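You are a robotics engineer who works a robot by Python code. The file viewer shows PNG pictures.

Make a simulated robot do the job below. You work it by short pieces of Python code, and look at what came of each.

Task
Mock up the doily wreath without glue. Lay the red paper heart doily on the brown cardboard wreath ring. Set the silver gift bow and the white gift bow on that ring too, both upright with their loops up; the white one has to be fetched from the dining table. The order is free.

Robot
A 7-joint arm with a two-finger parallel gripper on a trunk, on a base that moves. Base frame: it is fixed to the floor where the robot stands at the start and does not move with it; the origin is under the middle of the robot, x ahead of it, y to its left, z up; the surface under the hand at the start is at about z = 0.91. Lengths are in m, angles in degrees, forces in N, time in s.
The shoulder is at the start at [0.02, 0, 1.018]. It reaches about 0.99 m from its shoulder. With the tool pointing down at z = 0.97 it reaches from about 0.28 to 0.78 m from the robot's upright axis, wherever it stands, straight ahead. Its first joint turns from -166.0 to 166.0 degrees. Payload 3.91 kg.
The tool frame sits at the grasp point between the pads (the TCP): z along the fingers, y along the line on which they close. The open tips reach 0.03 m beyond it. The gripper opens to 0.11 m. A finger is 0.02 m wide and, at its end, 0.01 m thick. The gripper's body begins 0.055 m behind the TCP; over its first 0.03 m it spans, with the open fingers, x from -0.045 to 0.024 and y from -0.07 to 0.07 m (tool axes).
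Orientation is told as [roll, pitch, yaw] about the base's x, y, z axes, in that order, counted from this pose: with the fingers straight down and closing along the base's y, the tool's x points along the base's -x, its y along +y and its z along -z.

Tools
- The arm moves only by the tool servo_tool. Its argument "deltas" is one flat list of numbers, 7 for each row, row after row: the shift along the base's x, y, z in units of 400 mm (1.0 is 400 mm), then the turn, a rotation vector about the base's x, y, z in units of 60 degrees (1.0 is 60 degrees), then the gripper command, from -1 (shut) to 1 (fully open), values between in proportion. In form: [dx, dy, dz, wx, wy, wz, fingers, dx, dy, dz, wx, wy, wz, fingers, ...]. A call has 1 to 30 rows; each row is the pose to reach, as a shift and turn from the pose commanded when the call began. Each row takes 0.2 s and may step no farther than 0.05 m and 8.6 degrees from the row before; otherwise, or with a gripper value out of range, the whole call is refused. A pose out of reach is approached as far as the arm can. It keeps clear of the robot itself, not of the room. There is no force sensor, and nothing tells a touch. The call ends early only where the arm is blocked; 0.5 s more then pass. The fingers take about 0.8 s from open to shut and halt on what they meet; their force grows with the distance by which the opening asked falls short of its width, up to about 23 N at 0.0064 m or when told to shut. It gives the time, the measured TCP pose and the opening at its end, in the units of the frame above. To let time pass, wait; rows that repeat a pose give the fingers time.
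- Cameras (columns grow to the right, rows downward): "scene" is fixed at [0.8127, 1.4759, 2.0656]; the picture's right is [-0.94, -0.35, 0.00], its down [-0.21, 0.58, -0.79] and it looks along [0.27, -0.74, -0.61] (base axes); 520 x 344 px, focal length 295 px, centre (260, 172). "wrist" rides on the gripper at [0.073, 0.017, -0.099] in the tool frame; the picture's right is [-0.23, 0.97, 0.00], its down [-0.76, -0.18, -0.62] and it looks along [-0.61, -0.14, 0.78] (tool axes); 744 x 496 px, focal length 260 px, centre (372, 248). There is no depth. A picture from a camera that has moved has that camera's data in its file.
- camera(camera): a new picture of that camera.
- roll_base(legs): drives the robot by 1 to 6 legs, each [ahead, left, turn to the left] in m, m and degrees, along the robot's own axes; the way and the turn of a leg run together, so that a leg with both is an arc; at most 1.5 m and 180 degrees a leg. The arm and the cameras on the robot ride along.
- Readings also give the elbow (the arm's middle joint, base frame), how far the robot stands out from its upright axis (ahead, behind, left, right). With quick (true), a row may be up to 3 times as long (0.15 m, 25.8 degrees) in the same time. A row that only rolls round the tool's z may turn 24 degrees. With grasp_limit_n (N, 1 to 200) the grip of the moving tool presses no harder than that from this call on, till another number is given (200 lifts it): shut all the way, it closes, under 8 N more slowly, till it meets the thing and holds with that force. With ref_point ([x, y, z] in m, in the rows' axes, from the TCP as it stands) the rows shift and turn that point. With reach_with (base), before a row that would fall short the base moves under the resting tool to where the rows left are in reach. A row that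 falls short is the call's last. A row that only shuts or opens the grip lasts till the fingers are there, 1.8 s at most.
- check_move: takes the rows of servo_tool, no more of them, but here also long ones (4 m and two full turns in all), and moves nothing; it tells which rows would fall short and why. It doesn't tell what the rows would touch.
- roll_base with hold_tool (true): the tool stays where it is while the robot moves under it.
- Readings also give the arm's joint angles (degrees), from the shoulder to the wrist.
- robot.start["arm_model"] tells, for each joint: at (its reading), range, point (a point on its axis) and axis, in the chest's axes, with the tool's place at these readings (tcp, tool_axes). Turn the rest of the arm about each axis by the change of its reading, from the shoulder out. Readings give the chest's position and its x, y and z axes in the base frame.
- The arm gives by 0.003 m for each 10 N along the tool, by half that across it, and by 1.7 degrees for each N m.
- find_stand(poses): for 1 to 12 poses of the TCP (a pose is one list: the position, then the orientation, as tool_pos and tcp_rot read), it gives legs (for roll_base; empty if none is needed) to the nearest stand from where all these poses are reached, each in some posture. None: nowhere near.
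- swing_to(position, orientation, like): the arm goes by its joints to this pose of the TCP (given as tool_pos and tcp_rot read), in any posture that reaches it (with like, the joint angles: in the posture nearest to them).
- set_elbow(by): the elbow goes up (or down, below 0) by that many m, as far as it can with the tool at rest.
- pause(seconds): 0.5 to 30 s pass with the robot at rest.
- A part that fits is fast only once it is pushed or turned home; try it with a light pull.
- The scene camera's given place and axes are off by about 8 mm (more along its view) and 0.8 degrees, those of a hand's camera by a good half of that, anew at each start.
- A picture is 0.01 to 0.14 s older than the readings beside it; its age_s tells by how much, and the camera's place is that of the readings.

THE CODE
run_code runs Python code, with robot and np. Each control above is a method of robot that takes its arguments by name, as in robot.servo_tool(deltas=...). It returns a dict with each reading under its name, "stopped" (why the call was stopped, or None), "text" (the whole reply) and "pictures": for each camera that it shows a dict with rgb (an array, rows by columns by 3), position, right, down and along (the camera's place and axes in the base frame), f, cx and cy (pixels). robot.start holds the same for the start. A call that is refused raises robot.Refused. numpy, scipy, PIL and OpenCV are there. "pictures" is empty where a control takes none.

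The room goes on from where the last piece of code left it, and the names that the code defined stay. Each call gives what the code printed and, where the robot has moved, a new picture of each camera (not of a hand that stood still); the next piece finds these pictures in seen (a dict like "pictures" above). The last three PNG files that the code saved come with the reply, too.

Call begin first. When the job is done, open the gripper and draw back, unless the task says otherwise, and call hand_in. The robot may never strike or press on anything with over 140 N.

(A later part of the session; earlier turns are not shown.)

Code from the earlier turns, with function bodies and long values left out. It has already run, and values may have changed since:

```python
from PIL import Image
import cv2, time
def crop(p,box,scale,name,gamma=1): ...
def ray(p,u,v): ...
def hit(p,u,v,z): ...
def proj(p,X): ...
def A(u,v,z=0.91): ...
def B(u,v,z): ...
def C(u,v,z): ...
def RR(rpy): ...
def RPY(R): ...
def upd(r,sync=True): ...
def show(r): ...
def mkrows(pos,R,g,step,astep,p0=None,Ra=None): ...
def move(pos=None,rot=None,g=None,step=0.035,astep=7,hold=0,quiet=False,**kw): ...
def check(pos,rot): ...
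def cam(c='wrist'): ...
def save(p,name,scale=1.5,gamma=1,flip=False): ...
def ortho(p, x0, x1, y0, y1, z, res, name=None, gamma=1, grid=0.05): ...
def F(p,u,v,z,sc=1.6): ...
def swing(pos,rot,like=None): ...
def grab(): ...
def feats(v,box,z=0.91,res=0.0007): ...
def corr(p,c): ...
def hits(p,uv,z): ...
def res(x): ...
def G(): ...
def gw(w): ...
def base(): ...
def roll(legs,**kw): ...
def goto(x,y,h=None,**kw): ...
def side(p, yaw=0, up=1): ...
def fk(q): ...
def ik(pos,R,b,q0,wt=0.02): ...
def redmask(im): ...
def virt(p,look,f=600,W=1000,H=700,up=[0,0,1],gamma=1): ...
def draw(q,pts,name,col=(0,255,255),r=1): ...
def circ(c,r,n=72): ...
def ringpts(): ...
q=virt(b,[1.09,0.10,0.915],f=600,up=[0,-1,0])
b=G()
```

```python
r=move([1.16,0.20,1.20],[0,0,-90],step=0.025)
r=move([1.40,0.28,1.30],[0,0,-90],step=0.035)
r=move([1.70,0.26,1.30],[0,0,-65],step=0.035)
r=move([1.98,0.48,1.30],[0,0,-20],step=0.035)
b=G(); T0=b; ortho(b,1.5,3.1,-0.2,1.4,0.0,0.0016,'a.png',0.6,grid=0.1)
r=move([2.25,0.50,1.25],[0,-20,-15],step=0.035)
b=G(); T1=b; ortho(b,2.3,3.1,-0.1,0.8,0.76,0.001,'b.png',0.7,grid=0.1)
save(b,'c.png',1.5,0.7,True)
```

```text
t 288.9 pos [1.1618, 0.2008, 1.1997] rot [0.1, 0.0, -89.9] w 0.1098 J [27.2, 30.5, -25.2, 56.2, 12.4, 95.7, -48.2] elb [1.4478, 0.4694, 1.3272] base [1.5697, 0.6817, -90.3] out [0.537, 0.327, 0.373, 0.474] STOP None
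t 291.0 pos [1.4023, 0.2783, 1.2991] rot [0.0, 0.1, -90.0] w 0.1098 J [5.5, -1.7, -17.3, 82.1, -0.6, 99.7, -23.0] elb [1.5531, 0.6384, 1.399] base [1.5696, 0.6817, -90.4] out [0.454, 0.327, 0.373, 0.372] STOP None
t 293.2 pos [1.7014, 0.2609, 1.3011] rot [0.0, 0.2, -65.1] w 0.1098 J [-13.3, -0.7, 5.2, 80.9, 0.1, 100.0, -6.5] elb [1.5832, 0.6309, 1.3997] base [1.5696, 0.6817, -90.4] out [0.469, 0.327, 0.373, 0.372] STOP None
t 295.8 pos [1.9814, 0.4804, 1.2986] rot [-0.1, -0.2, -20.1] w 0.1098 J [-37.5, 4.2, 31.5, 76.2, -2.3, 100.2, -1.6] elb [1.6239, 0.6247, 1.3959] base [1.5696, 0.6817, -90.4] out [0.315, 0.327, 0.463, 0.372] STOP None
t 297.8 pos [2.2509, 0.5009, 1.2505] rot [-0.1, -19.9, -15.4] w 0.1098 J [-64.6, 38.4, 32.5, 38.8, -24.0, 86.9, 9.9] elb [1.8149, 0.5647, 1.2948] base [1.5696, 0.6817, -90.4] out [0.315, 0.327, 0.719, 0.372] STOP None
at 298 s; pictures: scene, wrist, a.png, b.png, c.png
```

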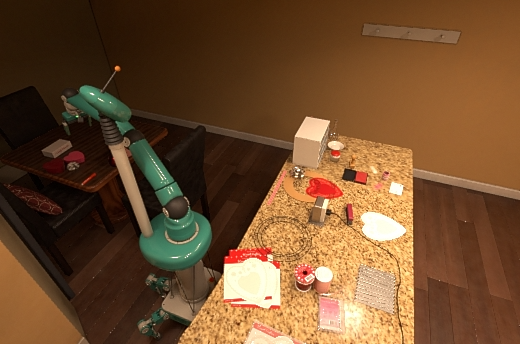

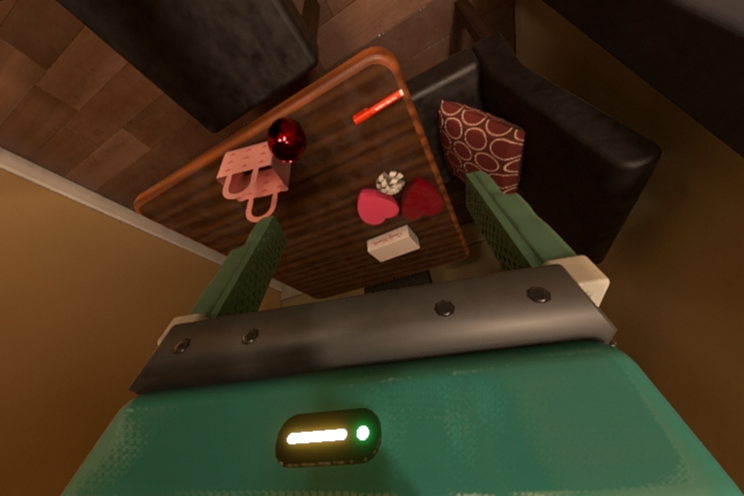

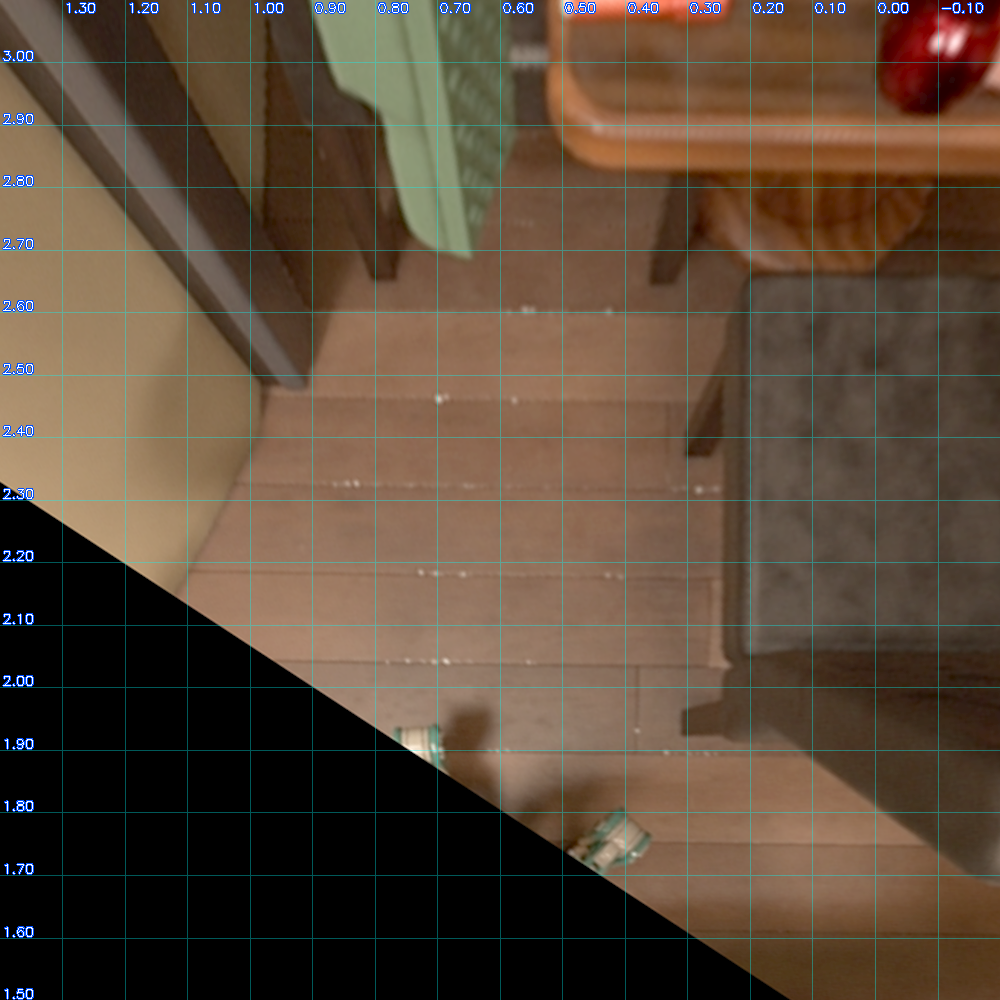

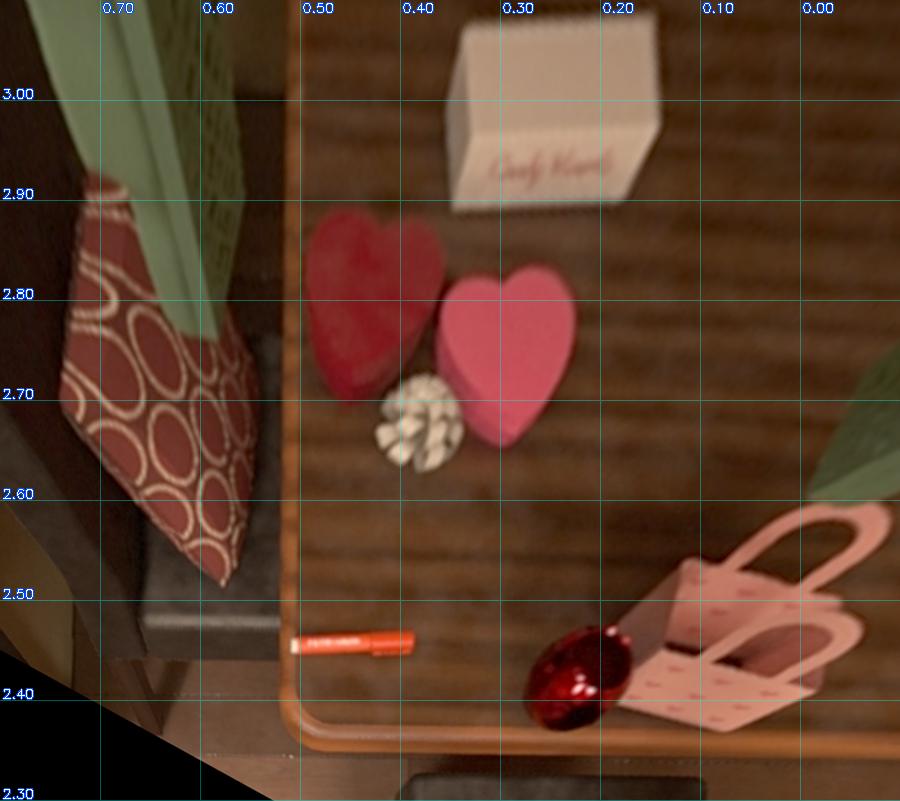

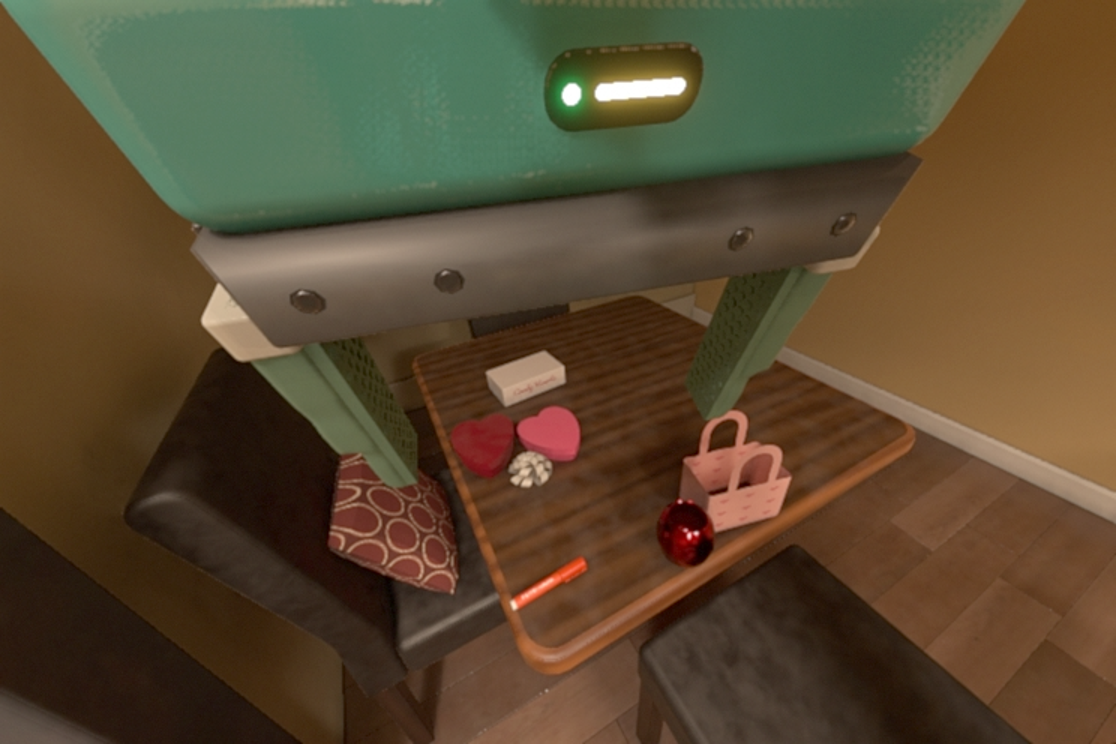

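```python
r=move([2.08,0.48,1.25],[0,0,-15],step=0.035)
r=goto(1.78,0.69,-90)
b=G(); ortho(b,1.6,2.8,0.0,1.2,0.0,0.0013,'a.png',0.6,grid=0.1)
crop(cam('scene'),(0,150,260,344),4,'c.png',0.6)
```

```text
t 299.2 pos [2.0792, 0.4797, 1.2492] rot [-0.1, -0.4, -15.1] w 0.1098 J [-47.0, 19.3, 34.2, 66.4, -10.9, 96.9, 3.2] elb [1.6986, 0.5682, 1.3661] base [1.5697, 0.6817, -90.3] out [0.315, 0.327, 0.56, 0.372] STOP None
t 303.0 pos [2.2941, 0.4918, 1.2507] rot [-0.2, -0.1, -14.9] w 0.1098 J [-47.2, 19.6, 34.1, 66.0, -11.0, 97.5, 3.2] elb [1.9132, 0.5793, 1.3672] base [1.7843, 0.6891, -89.8] out [0.323, 0.326, 0.56, 0.372] STOP None
at 303 s; pictures: scene, wrist, a.png, c.png
```

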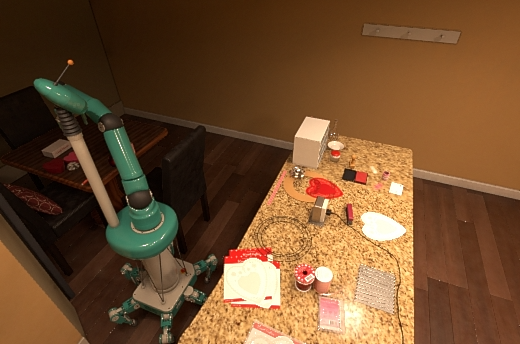

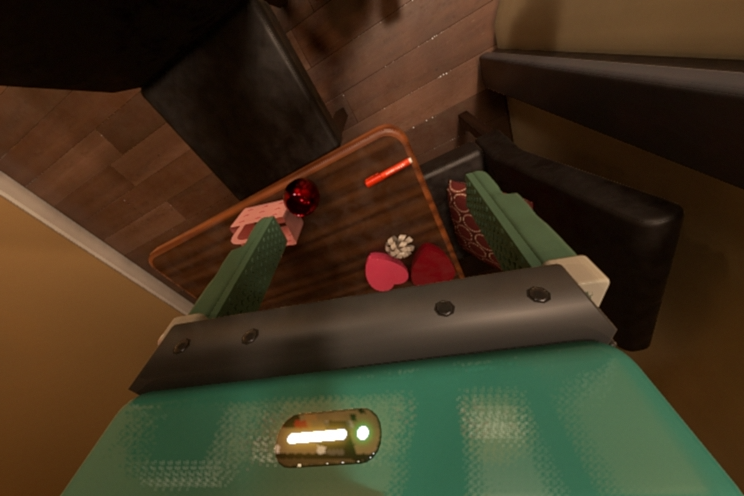

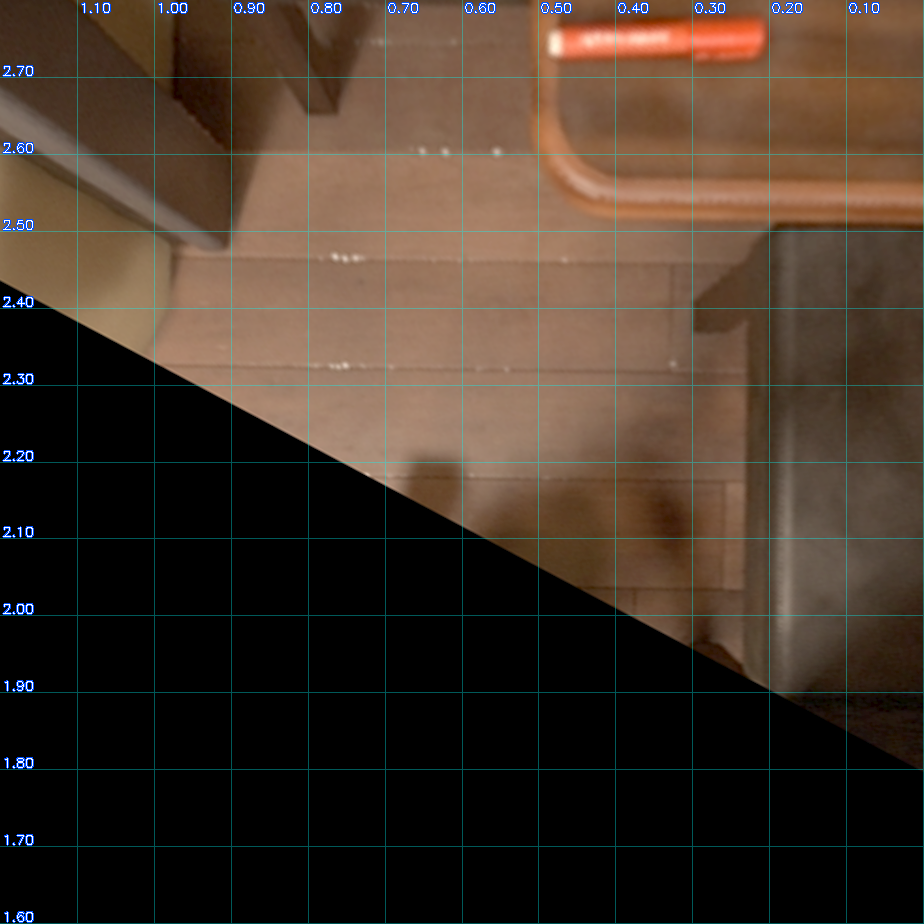

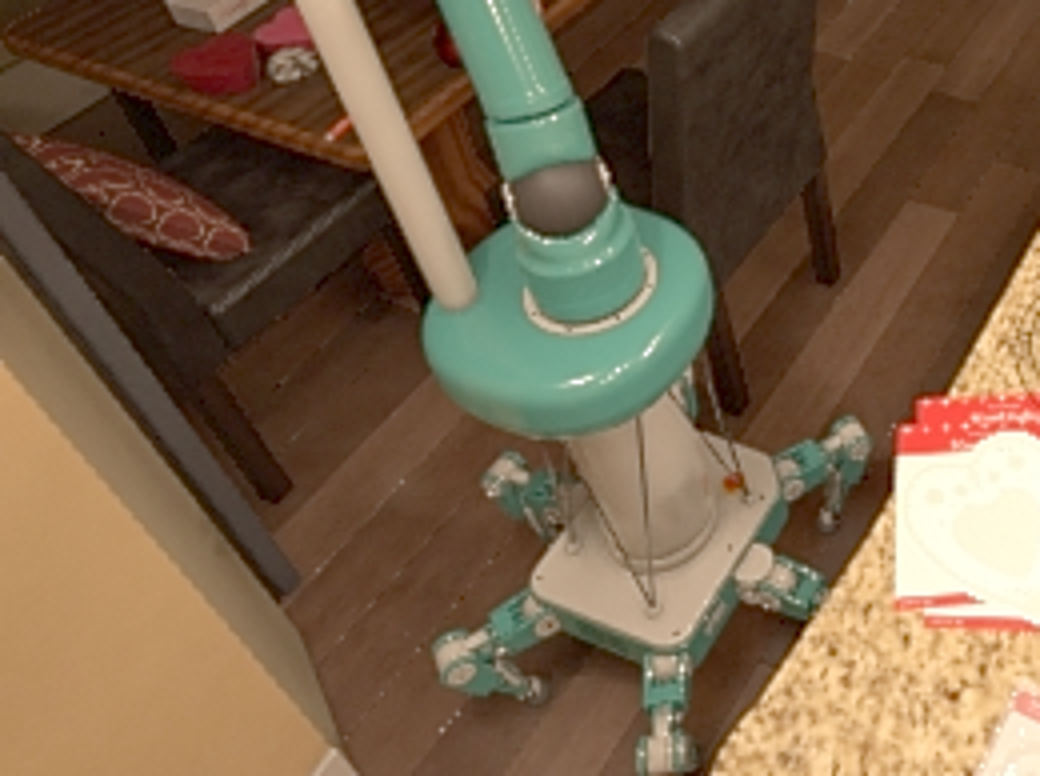

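```python
r=goto(1.975,0.68,-90)
crop(cam('scene'),(0,150,260,344),4,'c.png',0.6)
wv=[]
for pos,rot in [([2.60,0.40,1.05],[0,0,-15]),([2.65,0.39,0.93],[0,0,-15]),([2.66,0.41,0.93],[0,0,50]),([2.66,0.37,0.93],[0,0,-80])]:
    move(pos,rot,hold=2); wv.append(G())
for i,v in enumerate(wv): ortho(v,2.56,2.80,0.27,0.51,0.775,0.0005,'t%d.png'%i,0.8,grid=0.02)
tt=[np.array(Image.open('t%d.png'%i)) for i in range(4)]
Image.fromarray(np.vstack([np.hstack(tt[:2]),np.hstack(tt[2:])])).save('a.png')
crop(wv[1],(220,40,540,300),3.5,'b.png',0.8)
crop(cam('scene'),(0,50,260,344),3.5,'c.png',0.6)
```

```text
t 306.7 pos [2.4888, 0.4834, 1.2492] rot [-0.2, -0.1, -14.8] w 0.1098 J [-47.2, 19.6, 34.1, 65.9, -11.0, 97.5, 3.2] elb [2.1068, 0.5686, 1.3635] base [1.9724, 0.6788, -89.9] out [0.326, 0.326, 0.561, 0.372] STOP None
t 308.6 pos [2.5984, 0.3984, 1.0504] rot [-0.2, 0.0, -14.8] w 0.1098 J [-52.1, 42.9, 29.1, 59.2, -19.5, 82.3, 2.0] elb [2.2084, 0.4986, 1.2727] base [1.9725, 0.6787, -89.9] out [0.353, 0.326, 0.671, 0.372] STOP None
t 310.1 pos [2.6486, 0.3893, 0.9317] rot [-0.2, -0.1, -14.8] w 0.1098 J [-56.5, 56.4, 26.1, 51.7, -22.3, 75.9, 2.4] elb [2.2619, 0.4885, 1.1986] base [1.9725, 0.6787, -89.9] out [0.363, 0.326, 0.721, 0.372] STOP None
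t 312.6 pos [2.6588, 0.4088, 0.9299] rot [0.3, 0.1, 50.3] w 0.1098 J [-54.7, 59.0, 35.8, 50.4, -30.8, 78.2, -57.9] elb [2.2675, 0.4833, 1.1852] base [1.9725, 0.6787, -89.9] out [0.341, 0.326, 0.745, 0.372] STOP None
t 316.9 pos [2.6588, 0.3681, 0.9317] rot [0.1, 0.2, -80.1] w 0.1098 J [-60.8, 59.3, 15.7, 43.6, -13.4, 78.4, 61.8] elb [2.2805, 0.4993, 1.1795] base [1.9725, 0.6787, -89.9] out [0.363, 0.326, 0.755, 0.372] STOP None
at 317 s; pictures: scene, wrist, a.png, b.png, c.png
```

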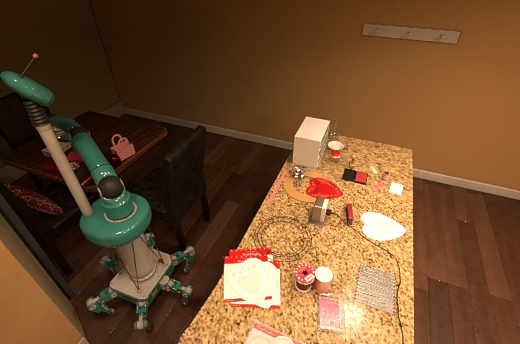

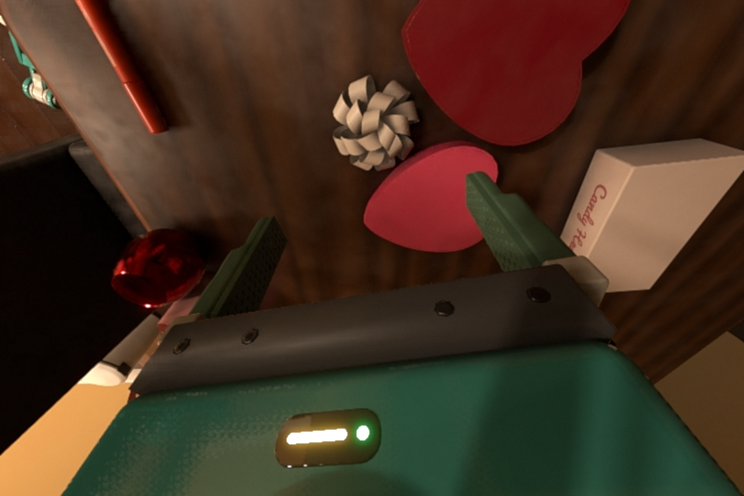

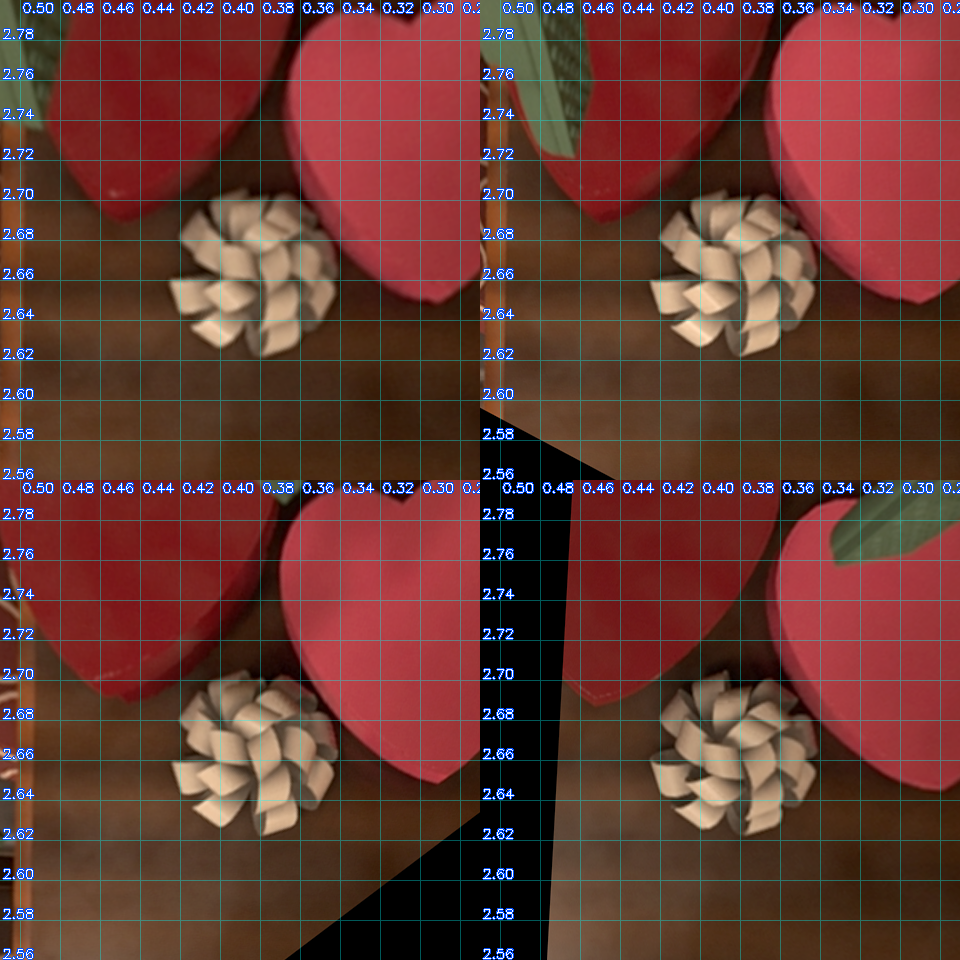

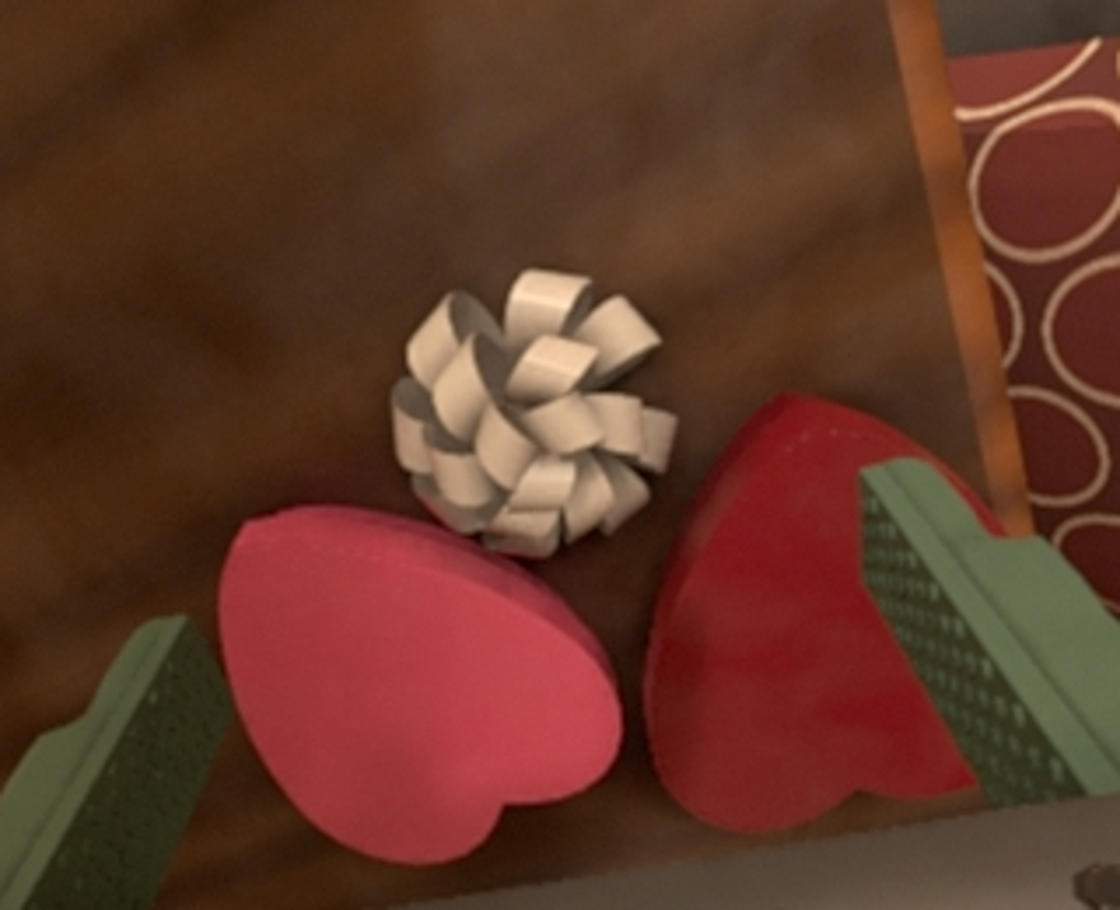

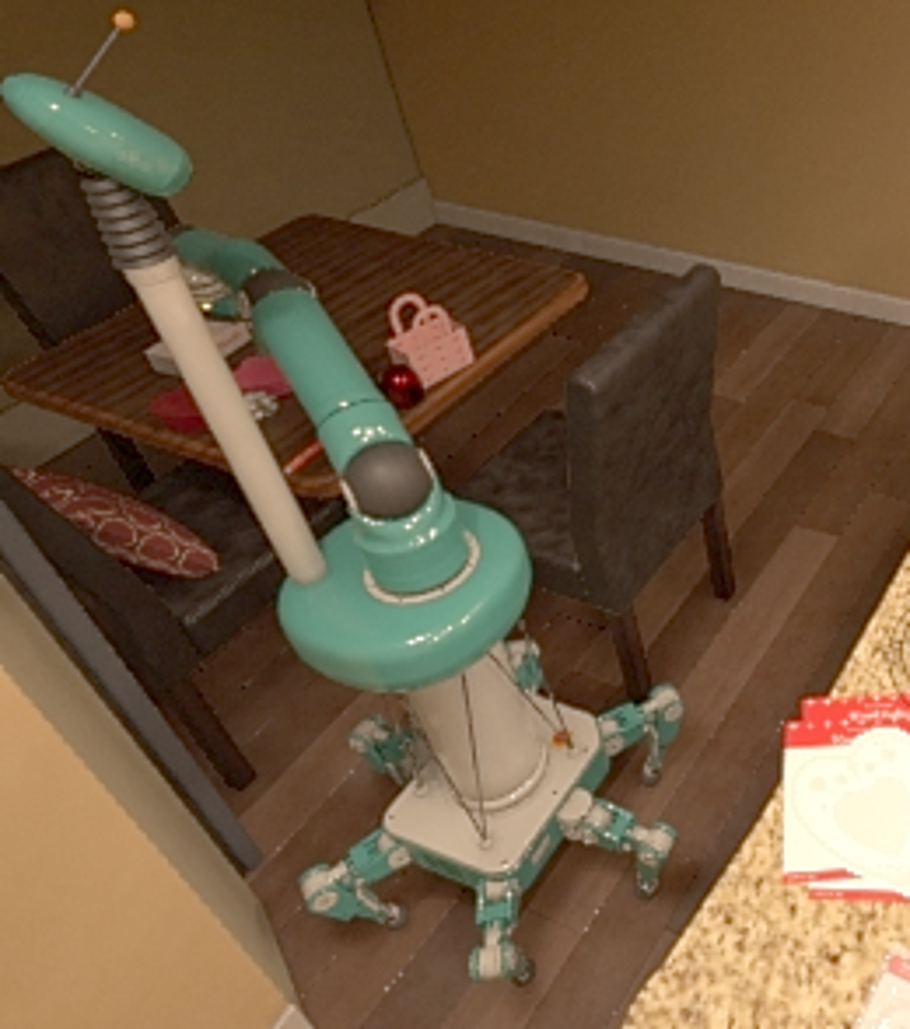

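```python
def sweep(vs,box,zs,res=0.001,s1=1.0,s2=10):
    out=[]
    for z in zs:
        ims=[]
        for v in vs:
            im=ortho(v,*box,z,res,grid=0).astype(np.float32); g=np.log(im.mean(2)+5)
            g=cv2.GaussianBlur(g,(0,0),s1)-cv2.GaussianBlur(g,(0,0),s2); g=(g-g.mean())/g.std(); ims.append(g)
        out.append(np.mean([np.mean(ims[i]*ims[j]) for i in range(len(ims)) for j in range(i)]))
    return np.array(out)
zs=np.arange(0.74,0.79,0.002)
for box,vs in [((2.57,2.615,0.30,0.42),[wv[0],wv[1],wv[3]]),((2.45,2.60,0.22,0.35),[wv[0],wv[3],T1]),((2.61,2.64,0.26,0.335),wv),((2.62,2.67,0.44,0.515),[wv[0],wv[1],wv[2]])]:
    o=sweep(vs,box,zs); print(box,zs[o.argmax()],o.max().round(2),o.round(2))
def tri(obs):
    A_=np.zeros((3,3));b_=np.zeros(3)
    for p,u,v in obs:
        o_,d_=ray(p,u,v);d_=d_/np.linalg.norm(d_);Mx=np.eye(3)-np.outer(d_,d_);A_+=Mx;b_+=Mx@o_
    X=np.linalg.solve(A_,b_); return X,[np.round(proj(p,X)-[u,v],1) for p,u,v in obs]
for z,n in((0.76,'a.png'),(0.80,'b.png')):
    tt=[]
    for v in wv:
        ortho(v,2.60,2.84,0.26,0.50,z,0.0005,'/tmp/t.png',0.7,grid=0.02); tt.append(np.array(Image.open('/tmp/t.png')))
    Image.fromarray(np.vstack([np.hstack(tt[:2]),np.hstack(tt[2:])])).save(n)
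```

```text
(2.57, 2.615, 0.3, 0.42) 0.762 0.94 [0.57 0.61 0.65 0.69 0.74 0.78 0.82 0.85 0.89 0.92 0.93 0.94 0.94 0.93 0.91 0.88 0.85 0.81 0.77 0.73 0.69 0.65 0.61 0.57 0.54 0.51]
(2.45, 2.6, 0.22, 0.35) 0.76 0.49 [-0.07 -0.04 -0.01  0.02  0.08  0.14  0.22  0.3   0.39  0.45  0.49  0.49  0.45  0.39  0.31  0.23  0.16  0.09  0.04 -0.   -0.03 -0.04 -0.05 -0.05
 -0.05 -0.04]
(2.61, 2.64, 0.26, 0.335) 0.764 0.51 [0.31 0.34 0.36 0.39 0.41 0.43 0.45 0.47 0.48 0.49 0.5  0.51 0.51 0.51 0.51 0.5  0.49 0.48 0.46 0.45 0.44 0.42 0.41 0.4  0.38 0.37]
(2.62, 2.67, 0.44, 0.515) 0.752 0.82 [0.64 0.67 0.7  0.74 0.78 0.82 0.82 0.79 0.74 0.68 0.61 0.55 0.5  0.46 0.43 0.4  0.37 0.33 0.28 0.24 0.2  0.18 0.16 0.13 0.11 0.09]
at 317 s; pictures: a.png, t.png, b.png
```

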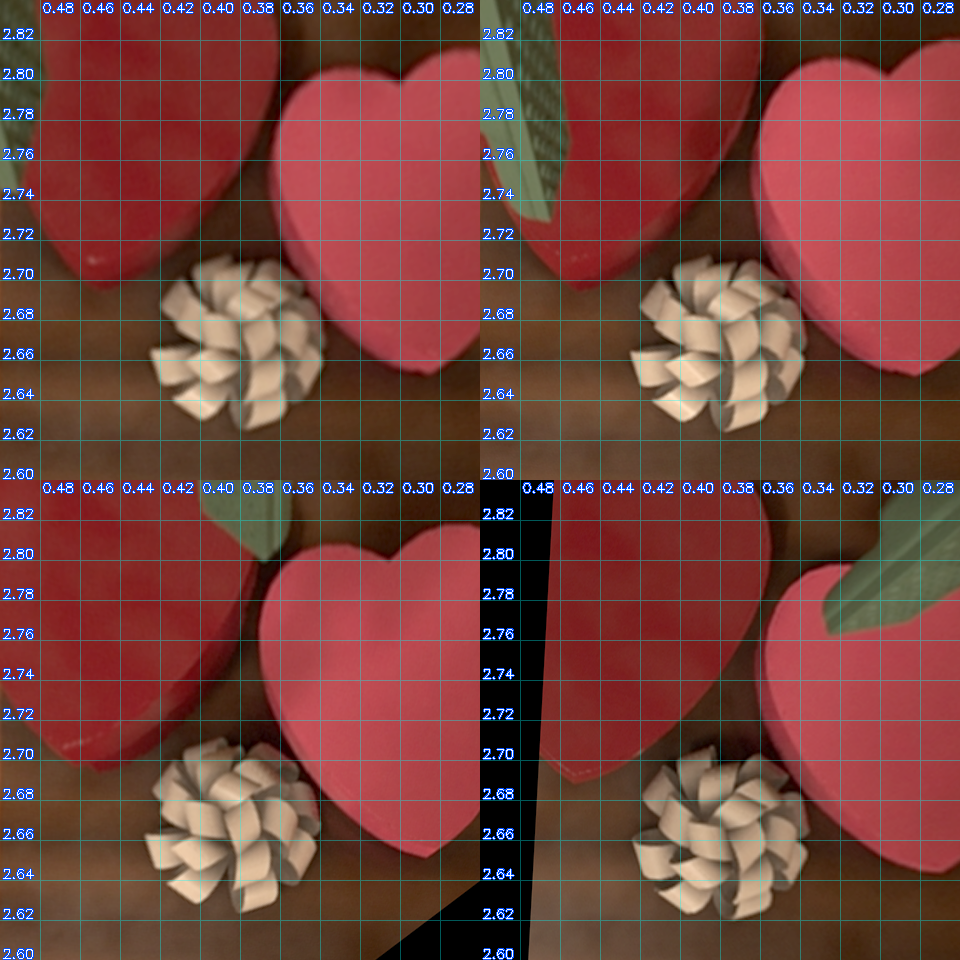

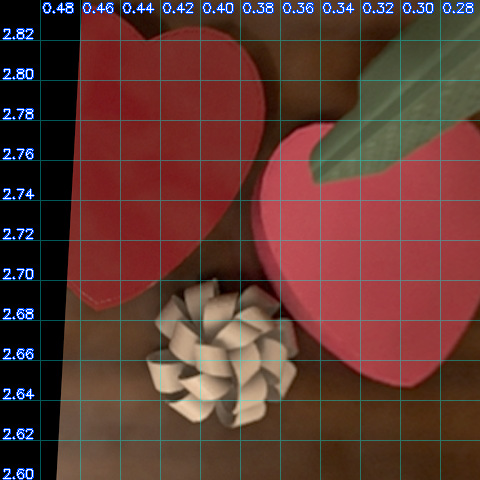

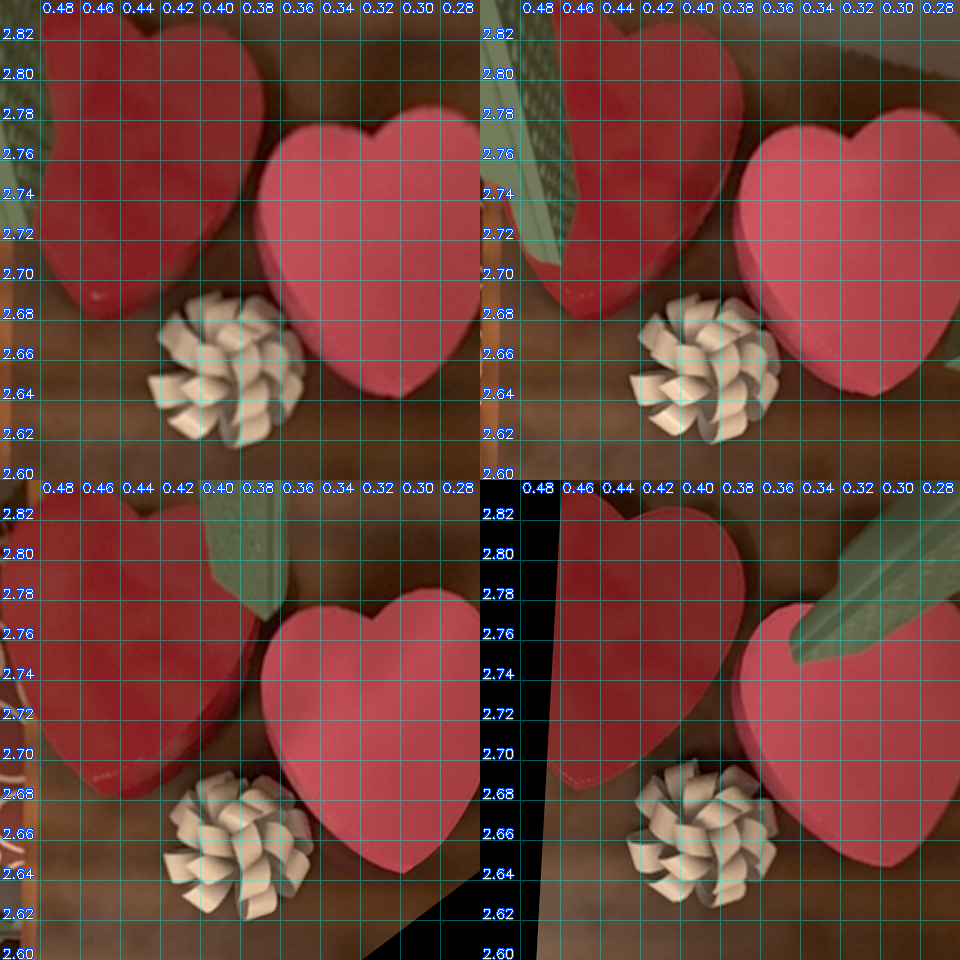

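```python
r=move([2.661,0.3835,0.90],[0,0,-88],g=gw(0.095),hold=2)
r=move([2.661,0.3835,0.842],[0,0,-88],step=0.01,hold=2)
b=G()
def fingerpts(p,w,z):
    pts=[]
    for sgn in(1,-1):
        for a_ in np.linspace(0,1,12):
            for xx,yy in[(-0.01+0.02*a_,0),(-0.01+0.02*a_,0.017),(-0.01,0.017*a_),(0.01,0.017*a_)]:
                X=p['tp']+p['tR']@np.array([xx,sgn*(w/2+yy),0.03]); X[2]=z; pts.append(X)
    return np.array(pts)
q=virt(b,[2.67,0.383,0.79],f=900,up=[0,-1,0],gamma=0.7)
draw(q,fingerpts(b,0.095,0.80),'a.png'); draw(q,fingerpts(b,0.095,0.775),'b.png')
```

```text
t 318.1 pos [2.6604, 0.3833, 0.9004] rot [0.0, 0.2, -88.1] w 0.0965 J [-62.0, 59.4, 14.1, 47.6, -12.4, 74.3, 71.0] elb [2.2814, 0.5071, 1.1795] base [1.9725, 0.6787, -89.9] out [0.349, 0.326, 0.749, 0.372] STOP None
t 320.2 pos [2.6593, 0.3828, 0.8422] rot [-0.1, 0.2, -88.1] w 0.0967 J [-62.0, 62.6, 13.4, 50.0, -12.6, 68.8, 71.2] elb [2.2924, 0.5015, 1.158] base [1.9725, 0.6787, -89.9] out [0.35, 0.326, 0.748, 0.372] STOP None
at 320 s; pictures: scene, wrist, a.png, b.png
```

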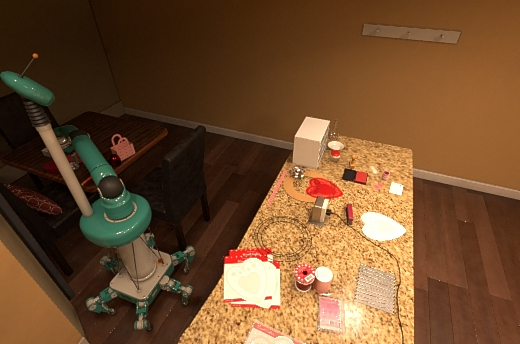

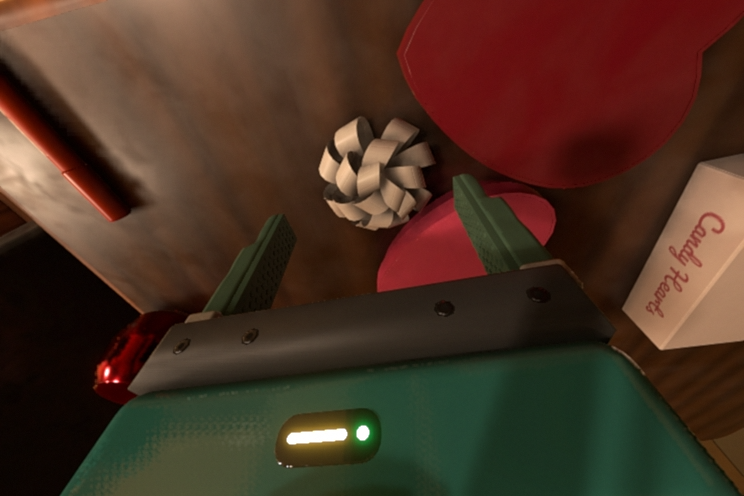

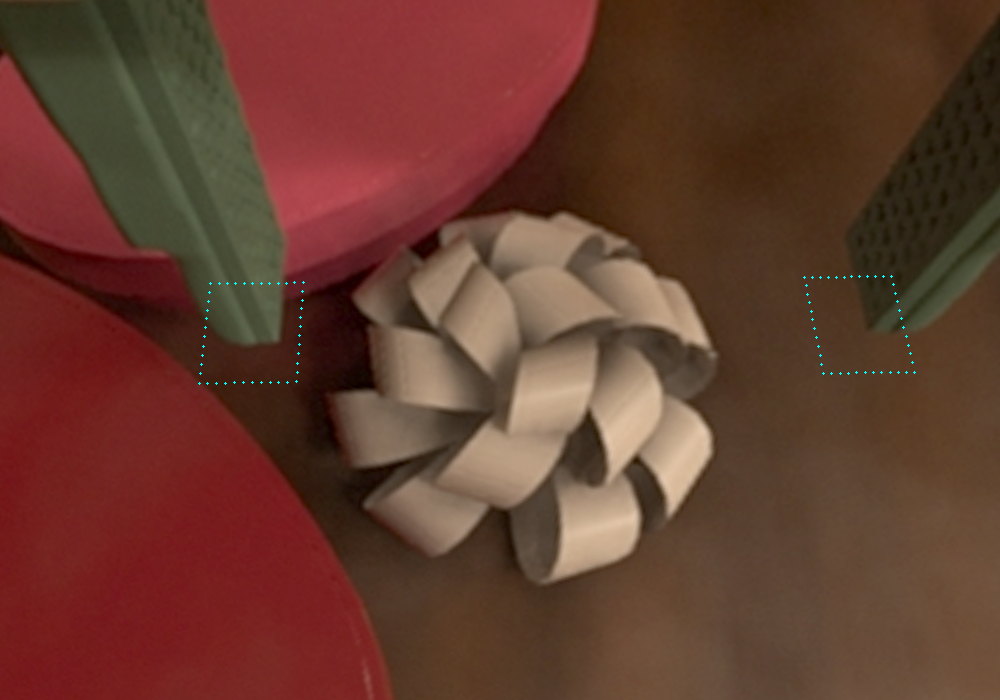

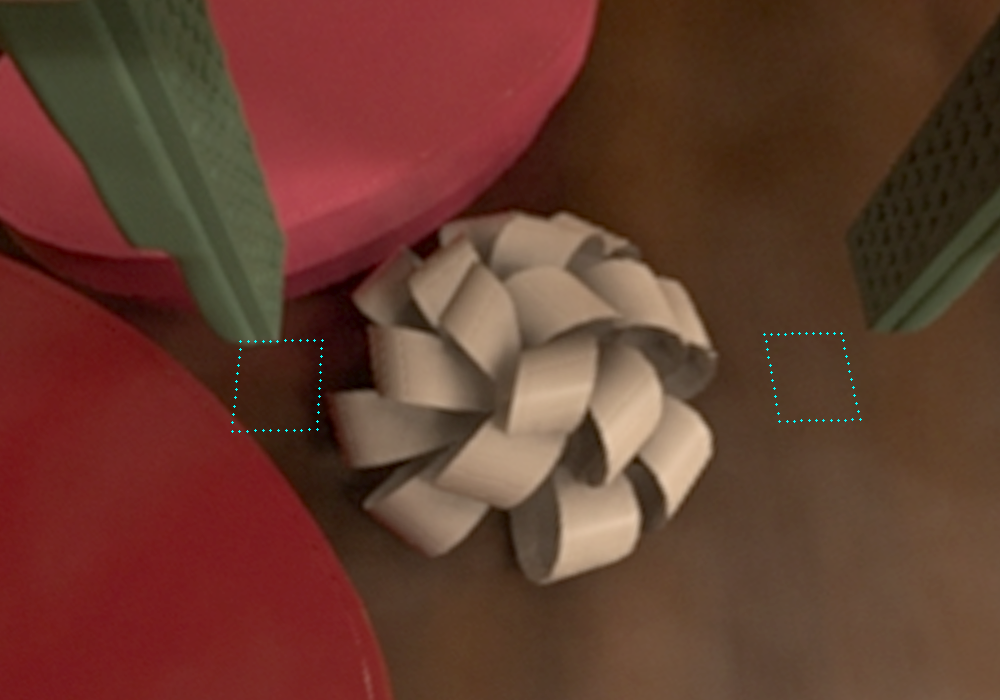

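```python
r=move([2.662,0.3825,0.842],step=0.004)
r=move([2.662,0.3825,0.815],step=0.004,hold=1)
b=G(); draw(virt(b,[2.67,0.383,0.78],f=800,up=[0,-1,0],gamma=0.7),None,'a.png')
r=move([2.662,0.3825,0.7945],step=0.004,hold=1)
b=G(); draw(virt(b,[2.67,0.383,0.78],f=800,up=[0,-1,0],gamma=0.7),None,'b.png')
```

```text
t 321.0 pos [2.661, 0.381, 0.8413] rot [-0.1, 0.2, -88.1] w 0.0964 J [-62.1, 63.1, 13.4, 49.0, -12.6, 69.2, 71.1] elb [2.2928, 0.5016, 1.1573] base [1.9725, 0.6787, -89.9] out [0.351, 0.326, 0.75, 0.372] STOP None
t 322.8 pos [2.6609, 0.3816, 0.816] rot [0.2, 0.4, -88.1] w 0.0953 J [-61.9, 64.7, 13.2, 50.1, -12.5, 66.2, 71.0] elb [2.2965, 0.4985, 1.1434] base [1.9725, 0.6787, -89.9] out [0.352, 0.326, 0.749, 0.372] STOP None
t 324.4 pos [2.6601, 0.3822, 0.7942] rot [0.2, 0.4, -88.1] w 0.0953 J [-62.0, 66.4, 13.0, 49.8, -12.6, 64.7, 71.0] elb [2.2985, 0.5002, 1.1332] base [1.9725, 0.6787, -89.9] out [0.353, 0.326, 0.749, 0.372] STOP None
at 324 s; pictures: scene, wrist, a.png, b.png
```

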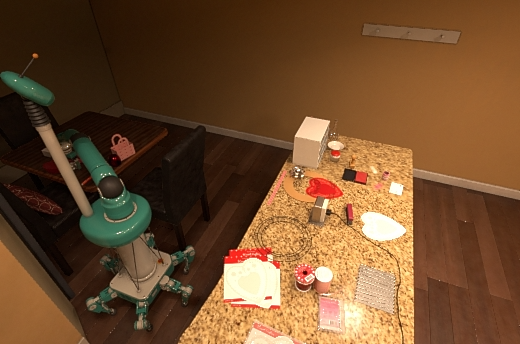

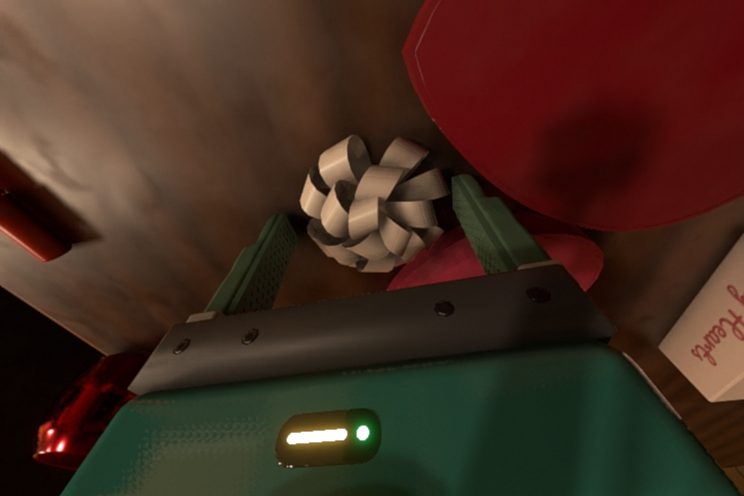

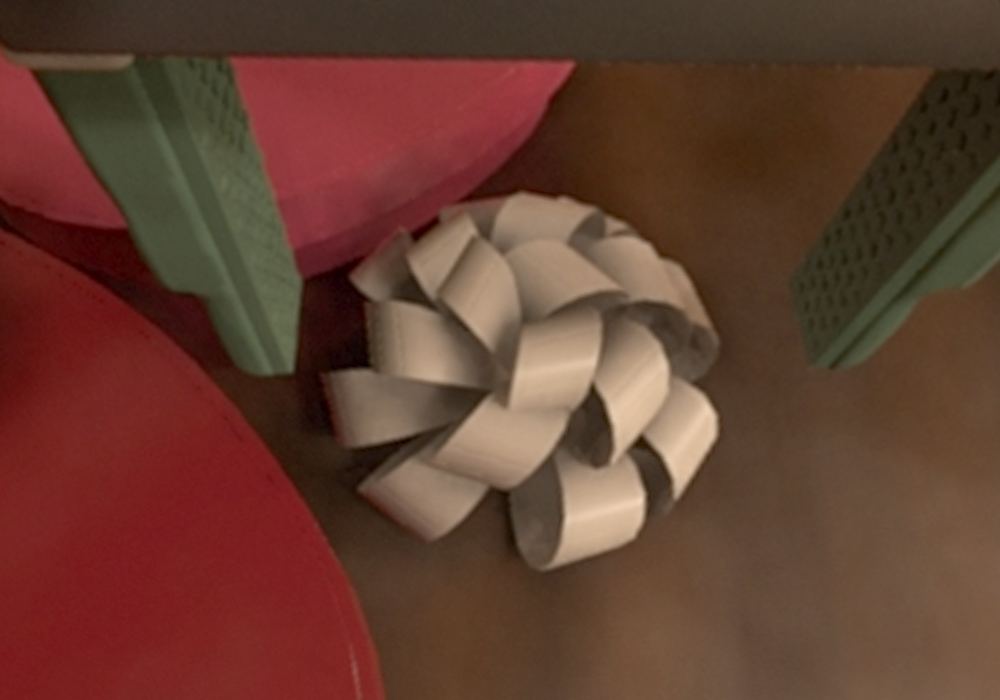

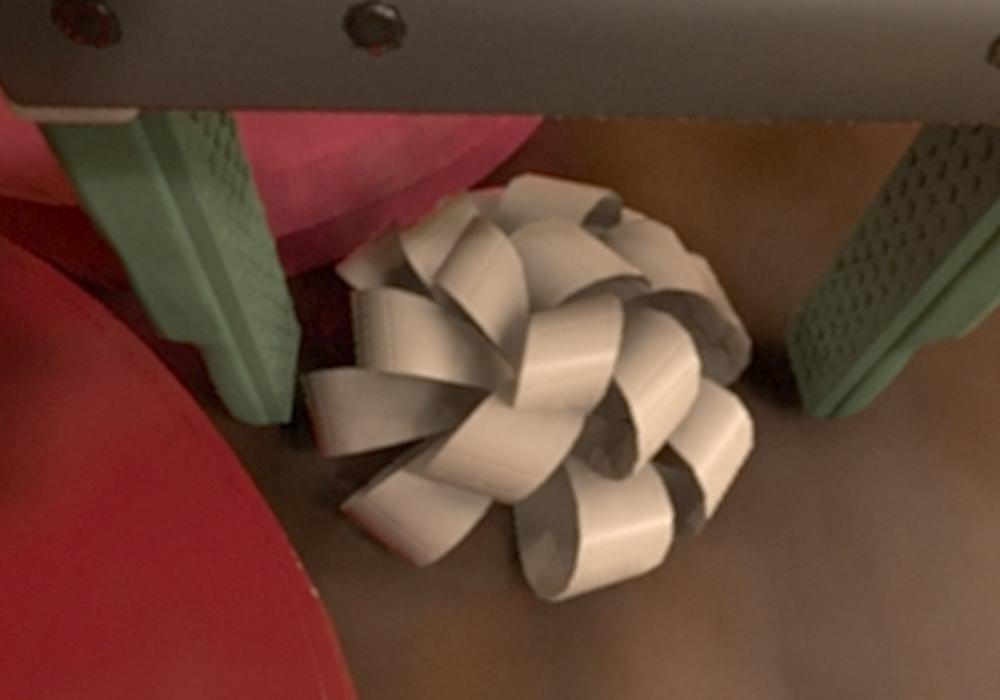

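```python
r=move(g=-1,grasp_limit_n=5); r=move(hold=4)
b=G(); Wg=b; crop(b,(220,80,540,320),3.2,'a.png',0.7)
r=move([2.660,0.3835,0.825],step=0.004,hold=2)
b=G(); crop(b,(220,80,540,320),3.2,'b.png',0.7)
```

```text
t 325.8 pos [2.6602, 0.3821, 0.7961] rot [-0.1, 0.4, -88.0] w 0.0817 J [-62.2, 66.6, 12.8, 49.4, -12.7, 65.3, 71.1] elb [2.3024, 0.5006, 1.133] base [1.9725, 0.6787, -89.9] out [0.352, 0.326, 0.743, 0.372] STOP None
t 326.9 pos [2.6602, 0.3822, 0.7961] rot [-0.1, 0.4, -88.0] w 0.0817 J [-62.2, 66.6, 12.8, 49.4, -12.7, 65.3, 71.1] elb [2.3024, 0.5006, 1.133] base [1.9725, 0.6787, -89.9] out [0.352, 0.326, 0.743, 0.372] STOP None
t 329.0 pos [2.6591, 0.3825, 0.8257] rot [-0.1, 0.4, -88.0] w 0.0817 J [-62.1, 63.7, 13.0, 50.4, -12.3, 67.2, 71.1] elb [2.2948, 0.5012, 1.1497] base [1.9725, 0.6787, -89.9] out [0.351, 0.326, 0.741, 0.372] STOP None
at 329 s; pictures: scene, wrist, a.png, b.png
```

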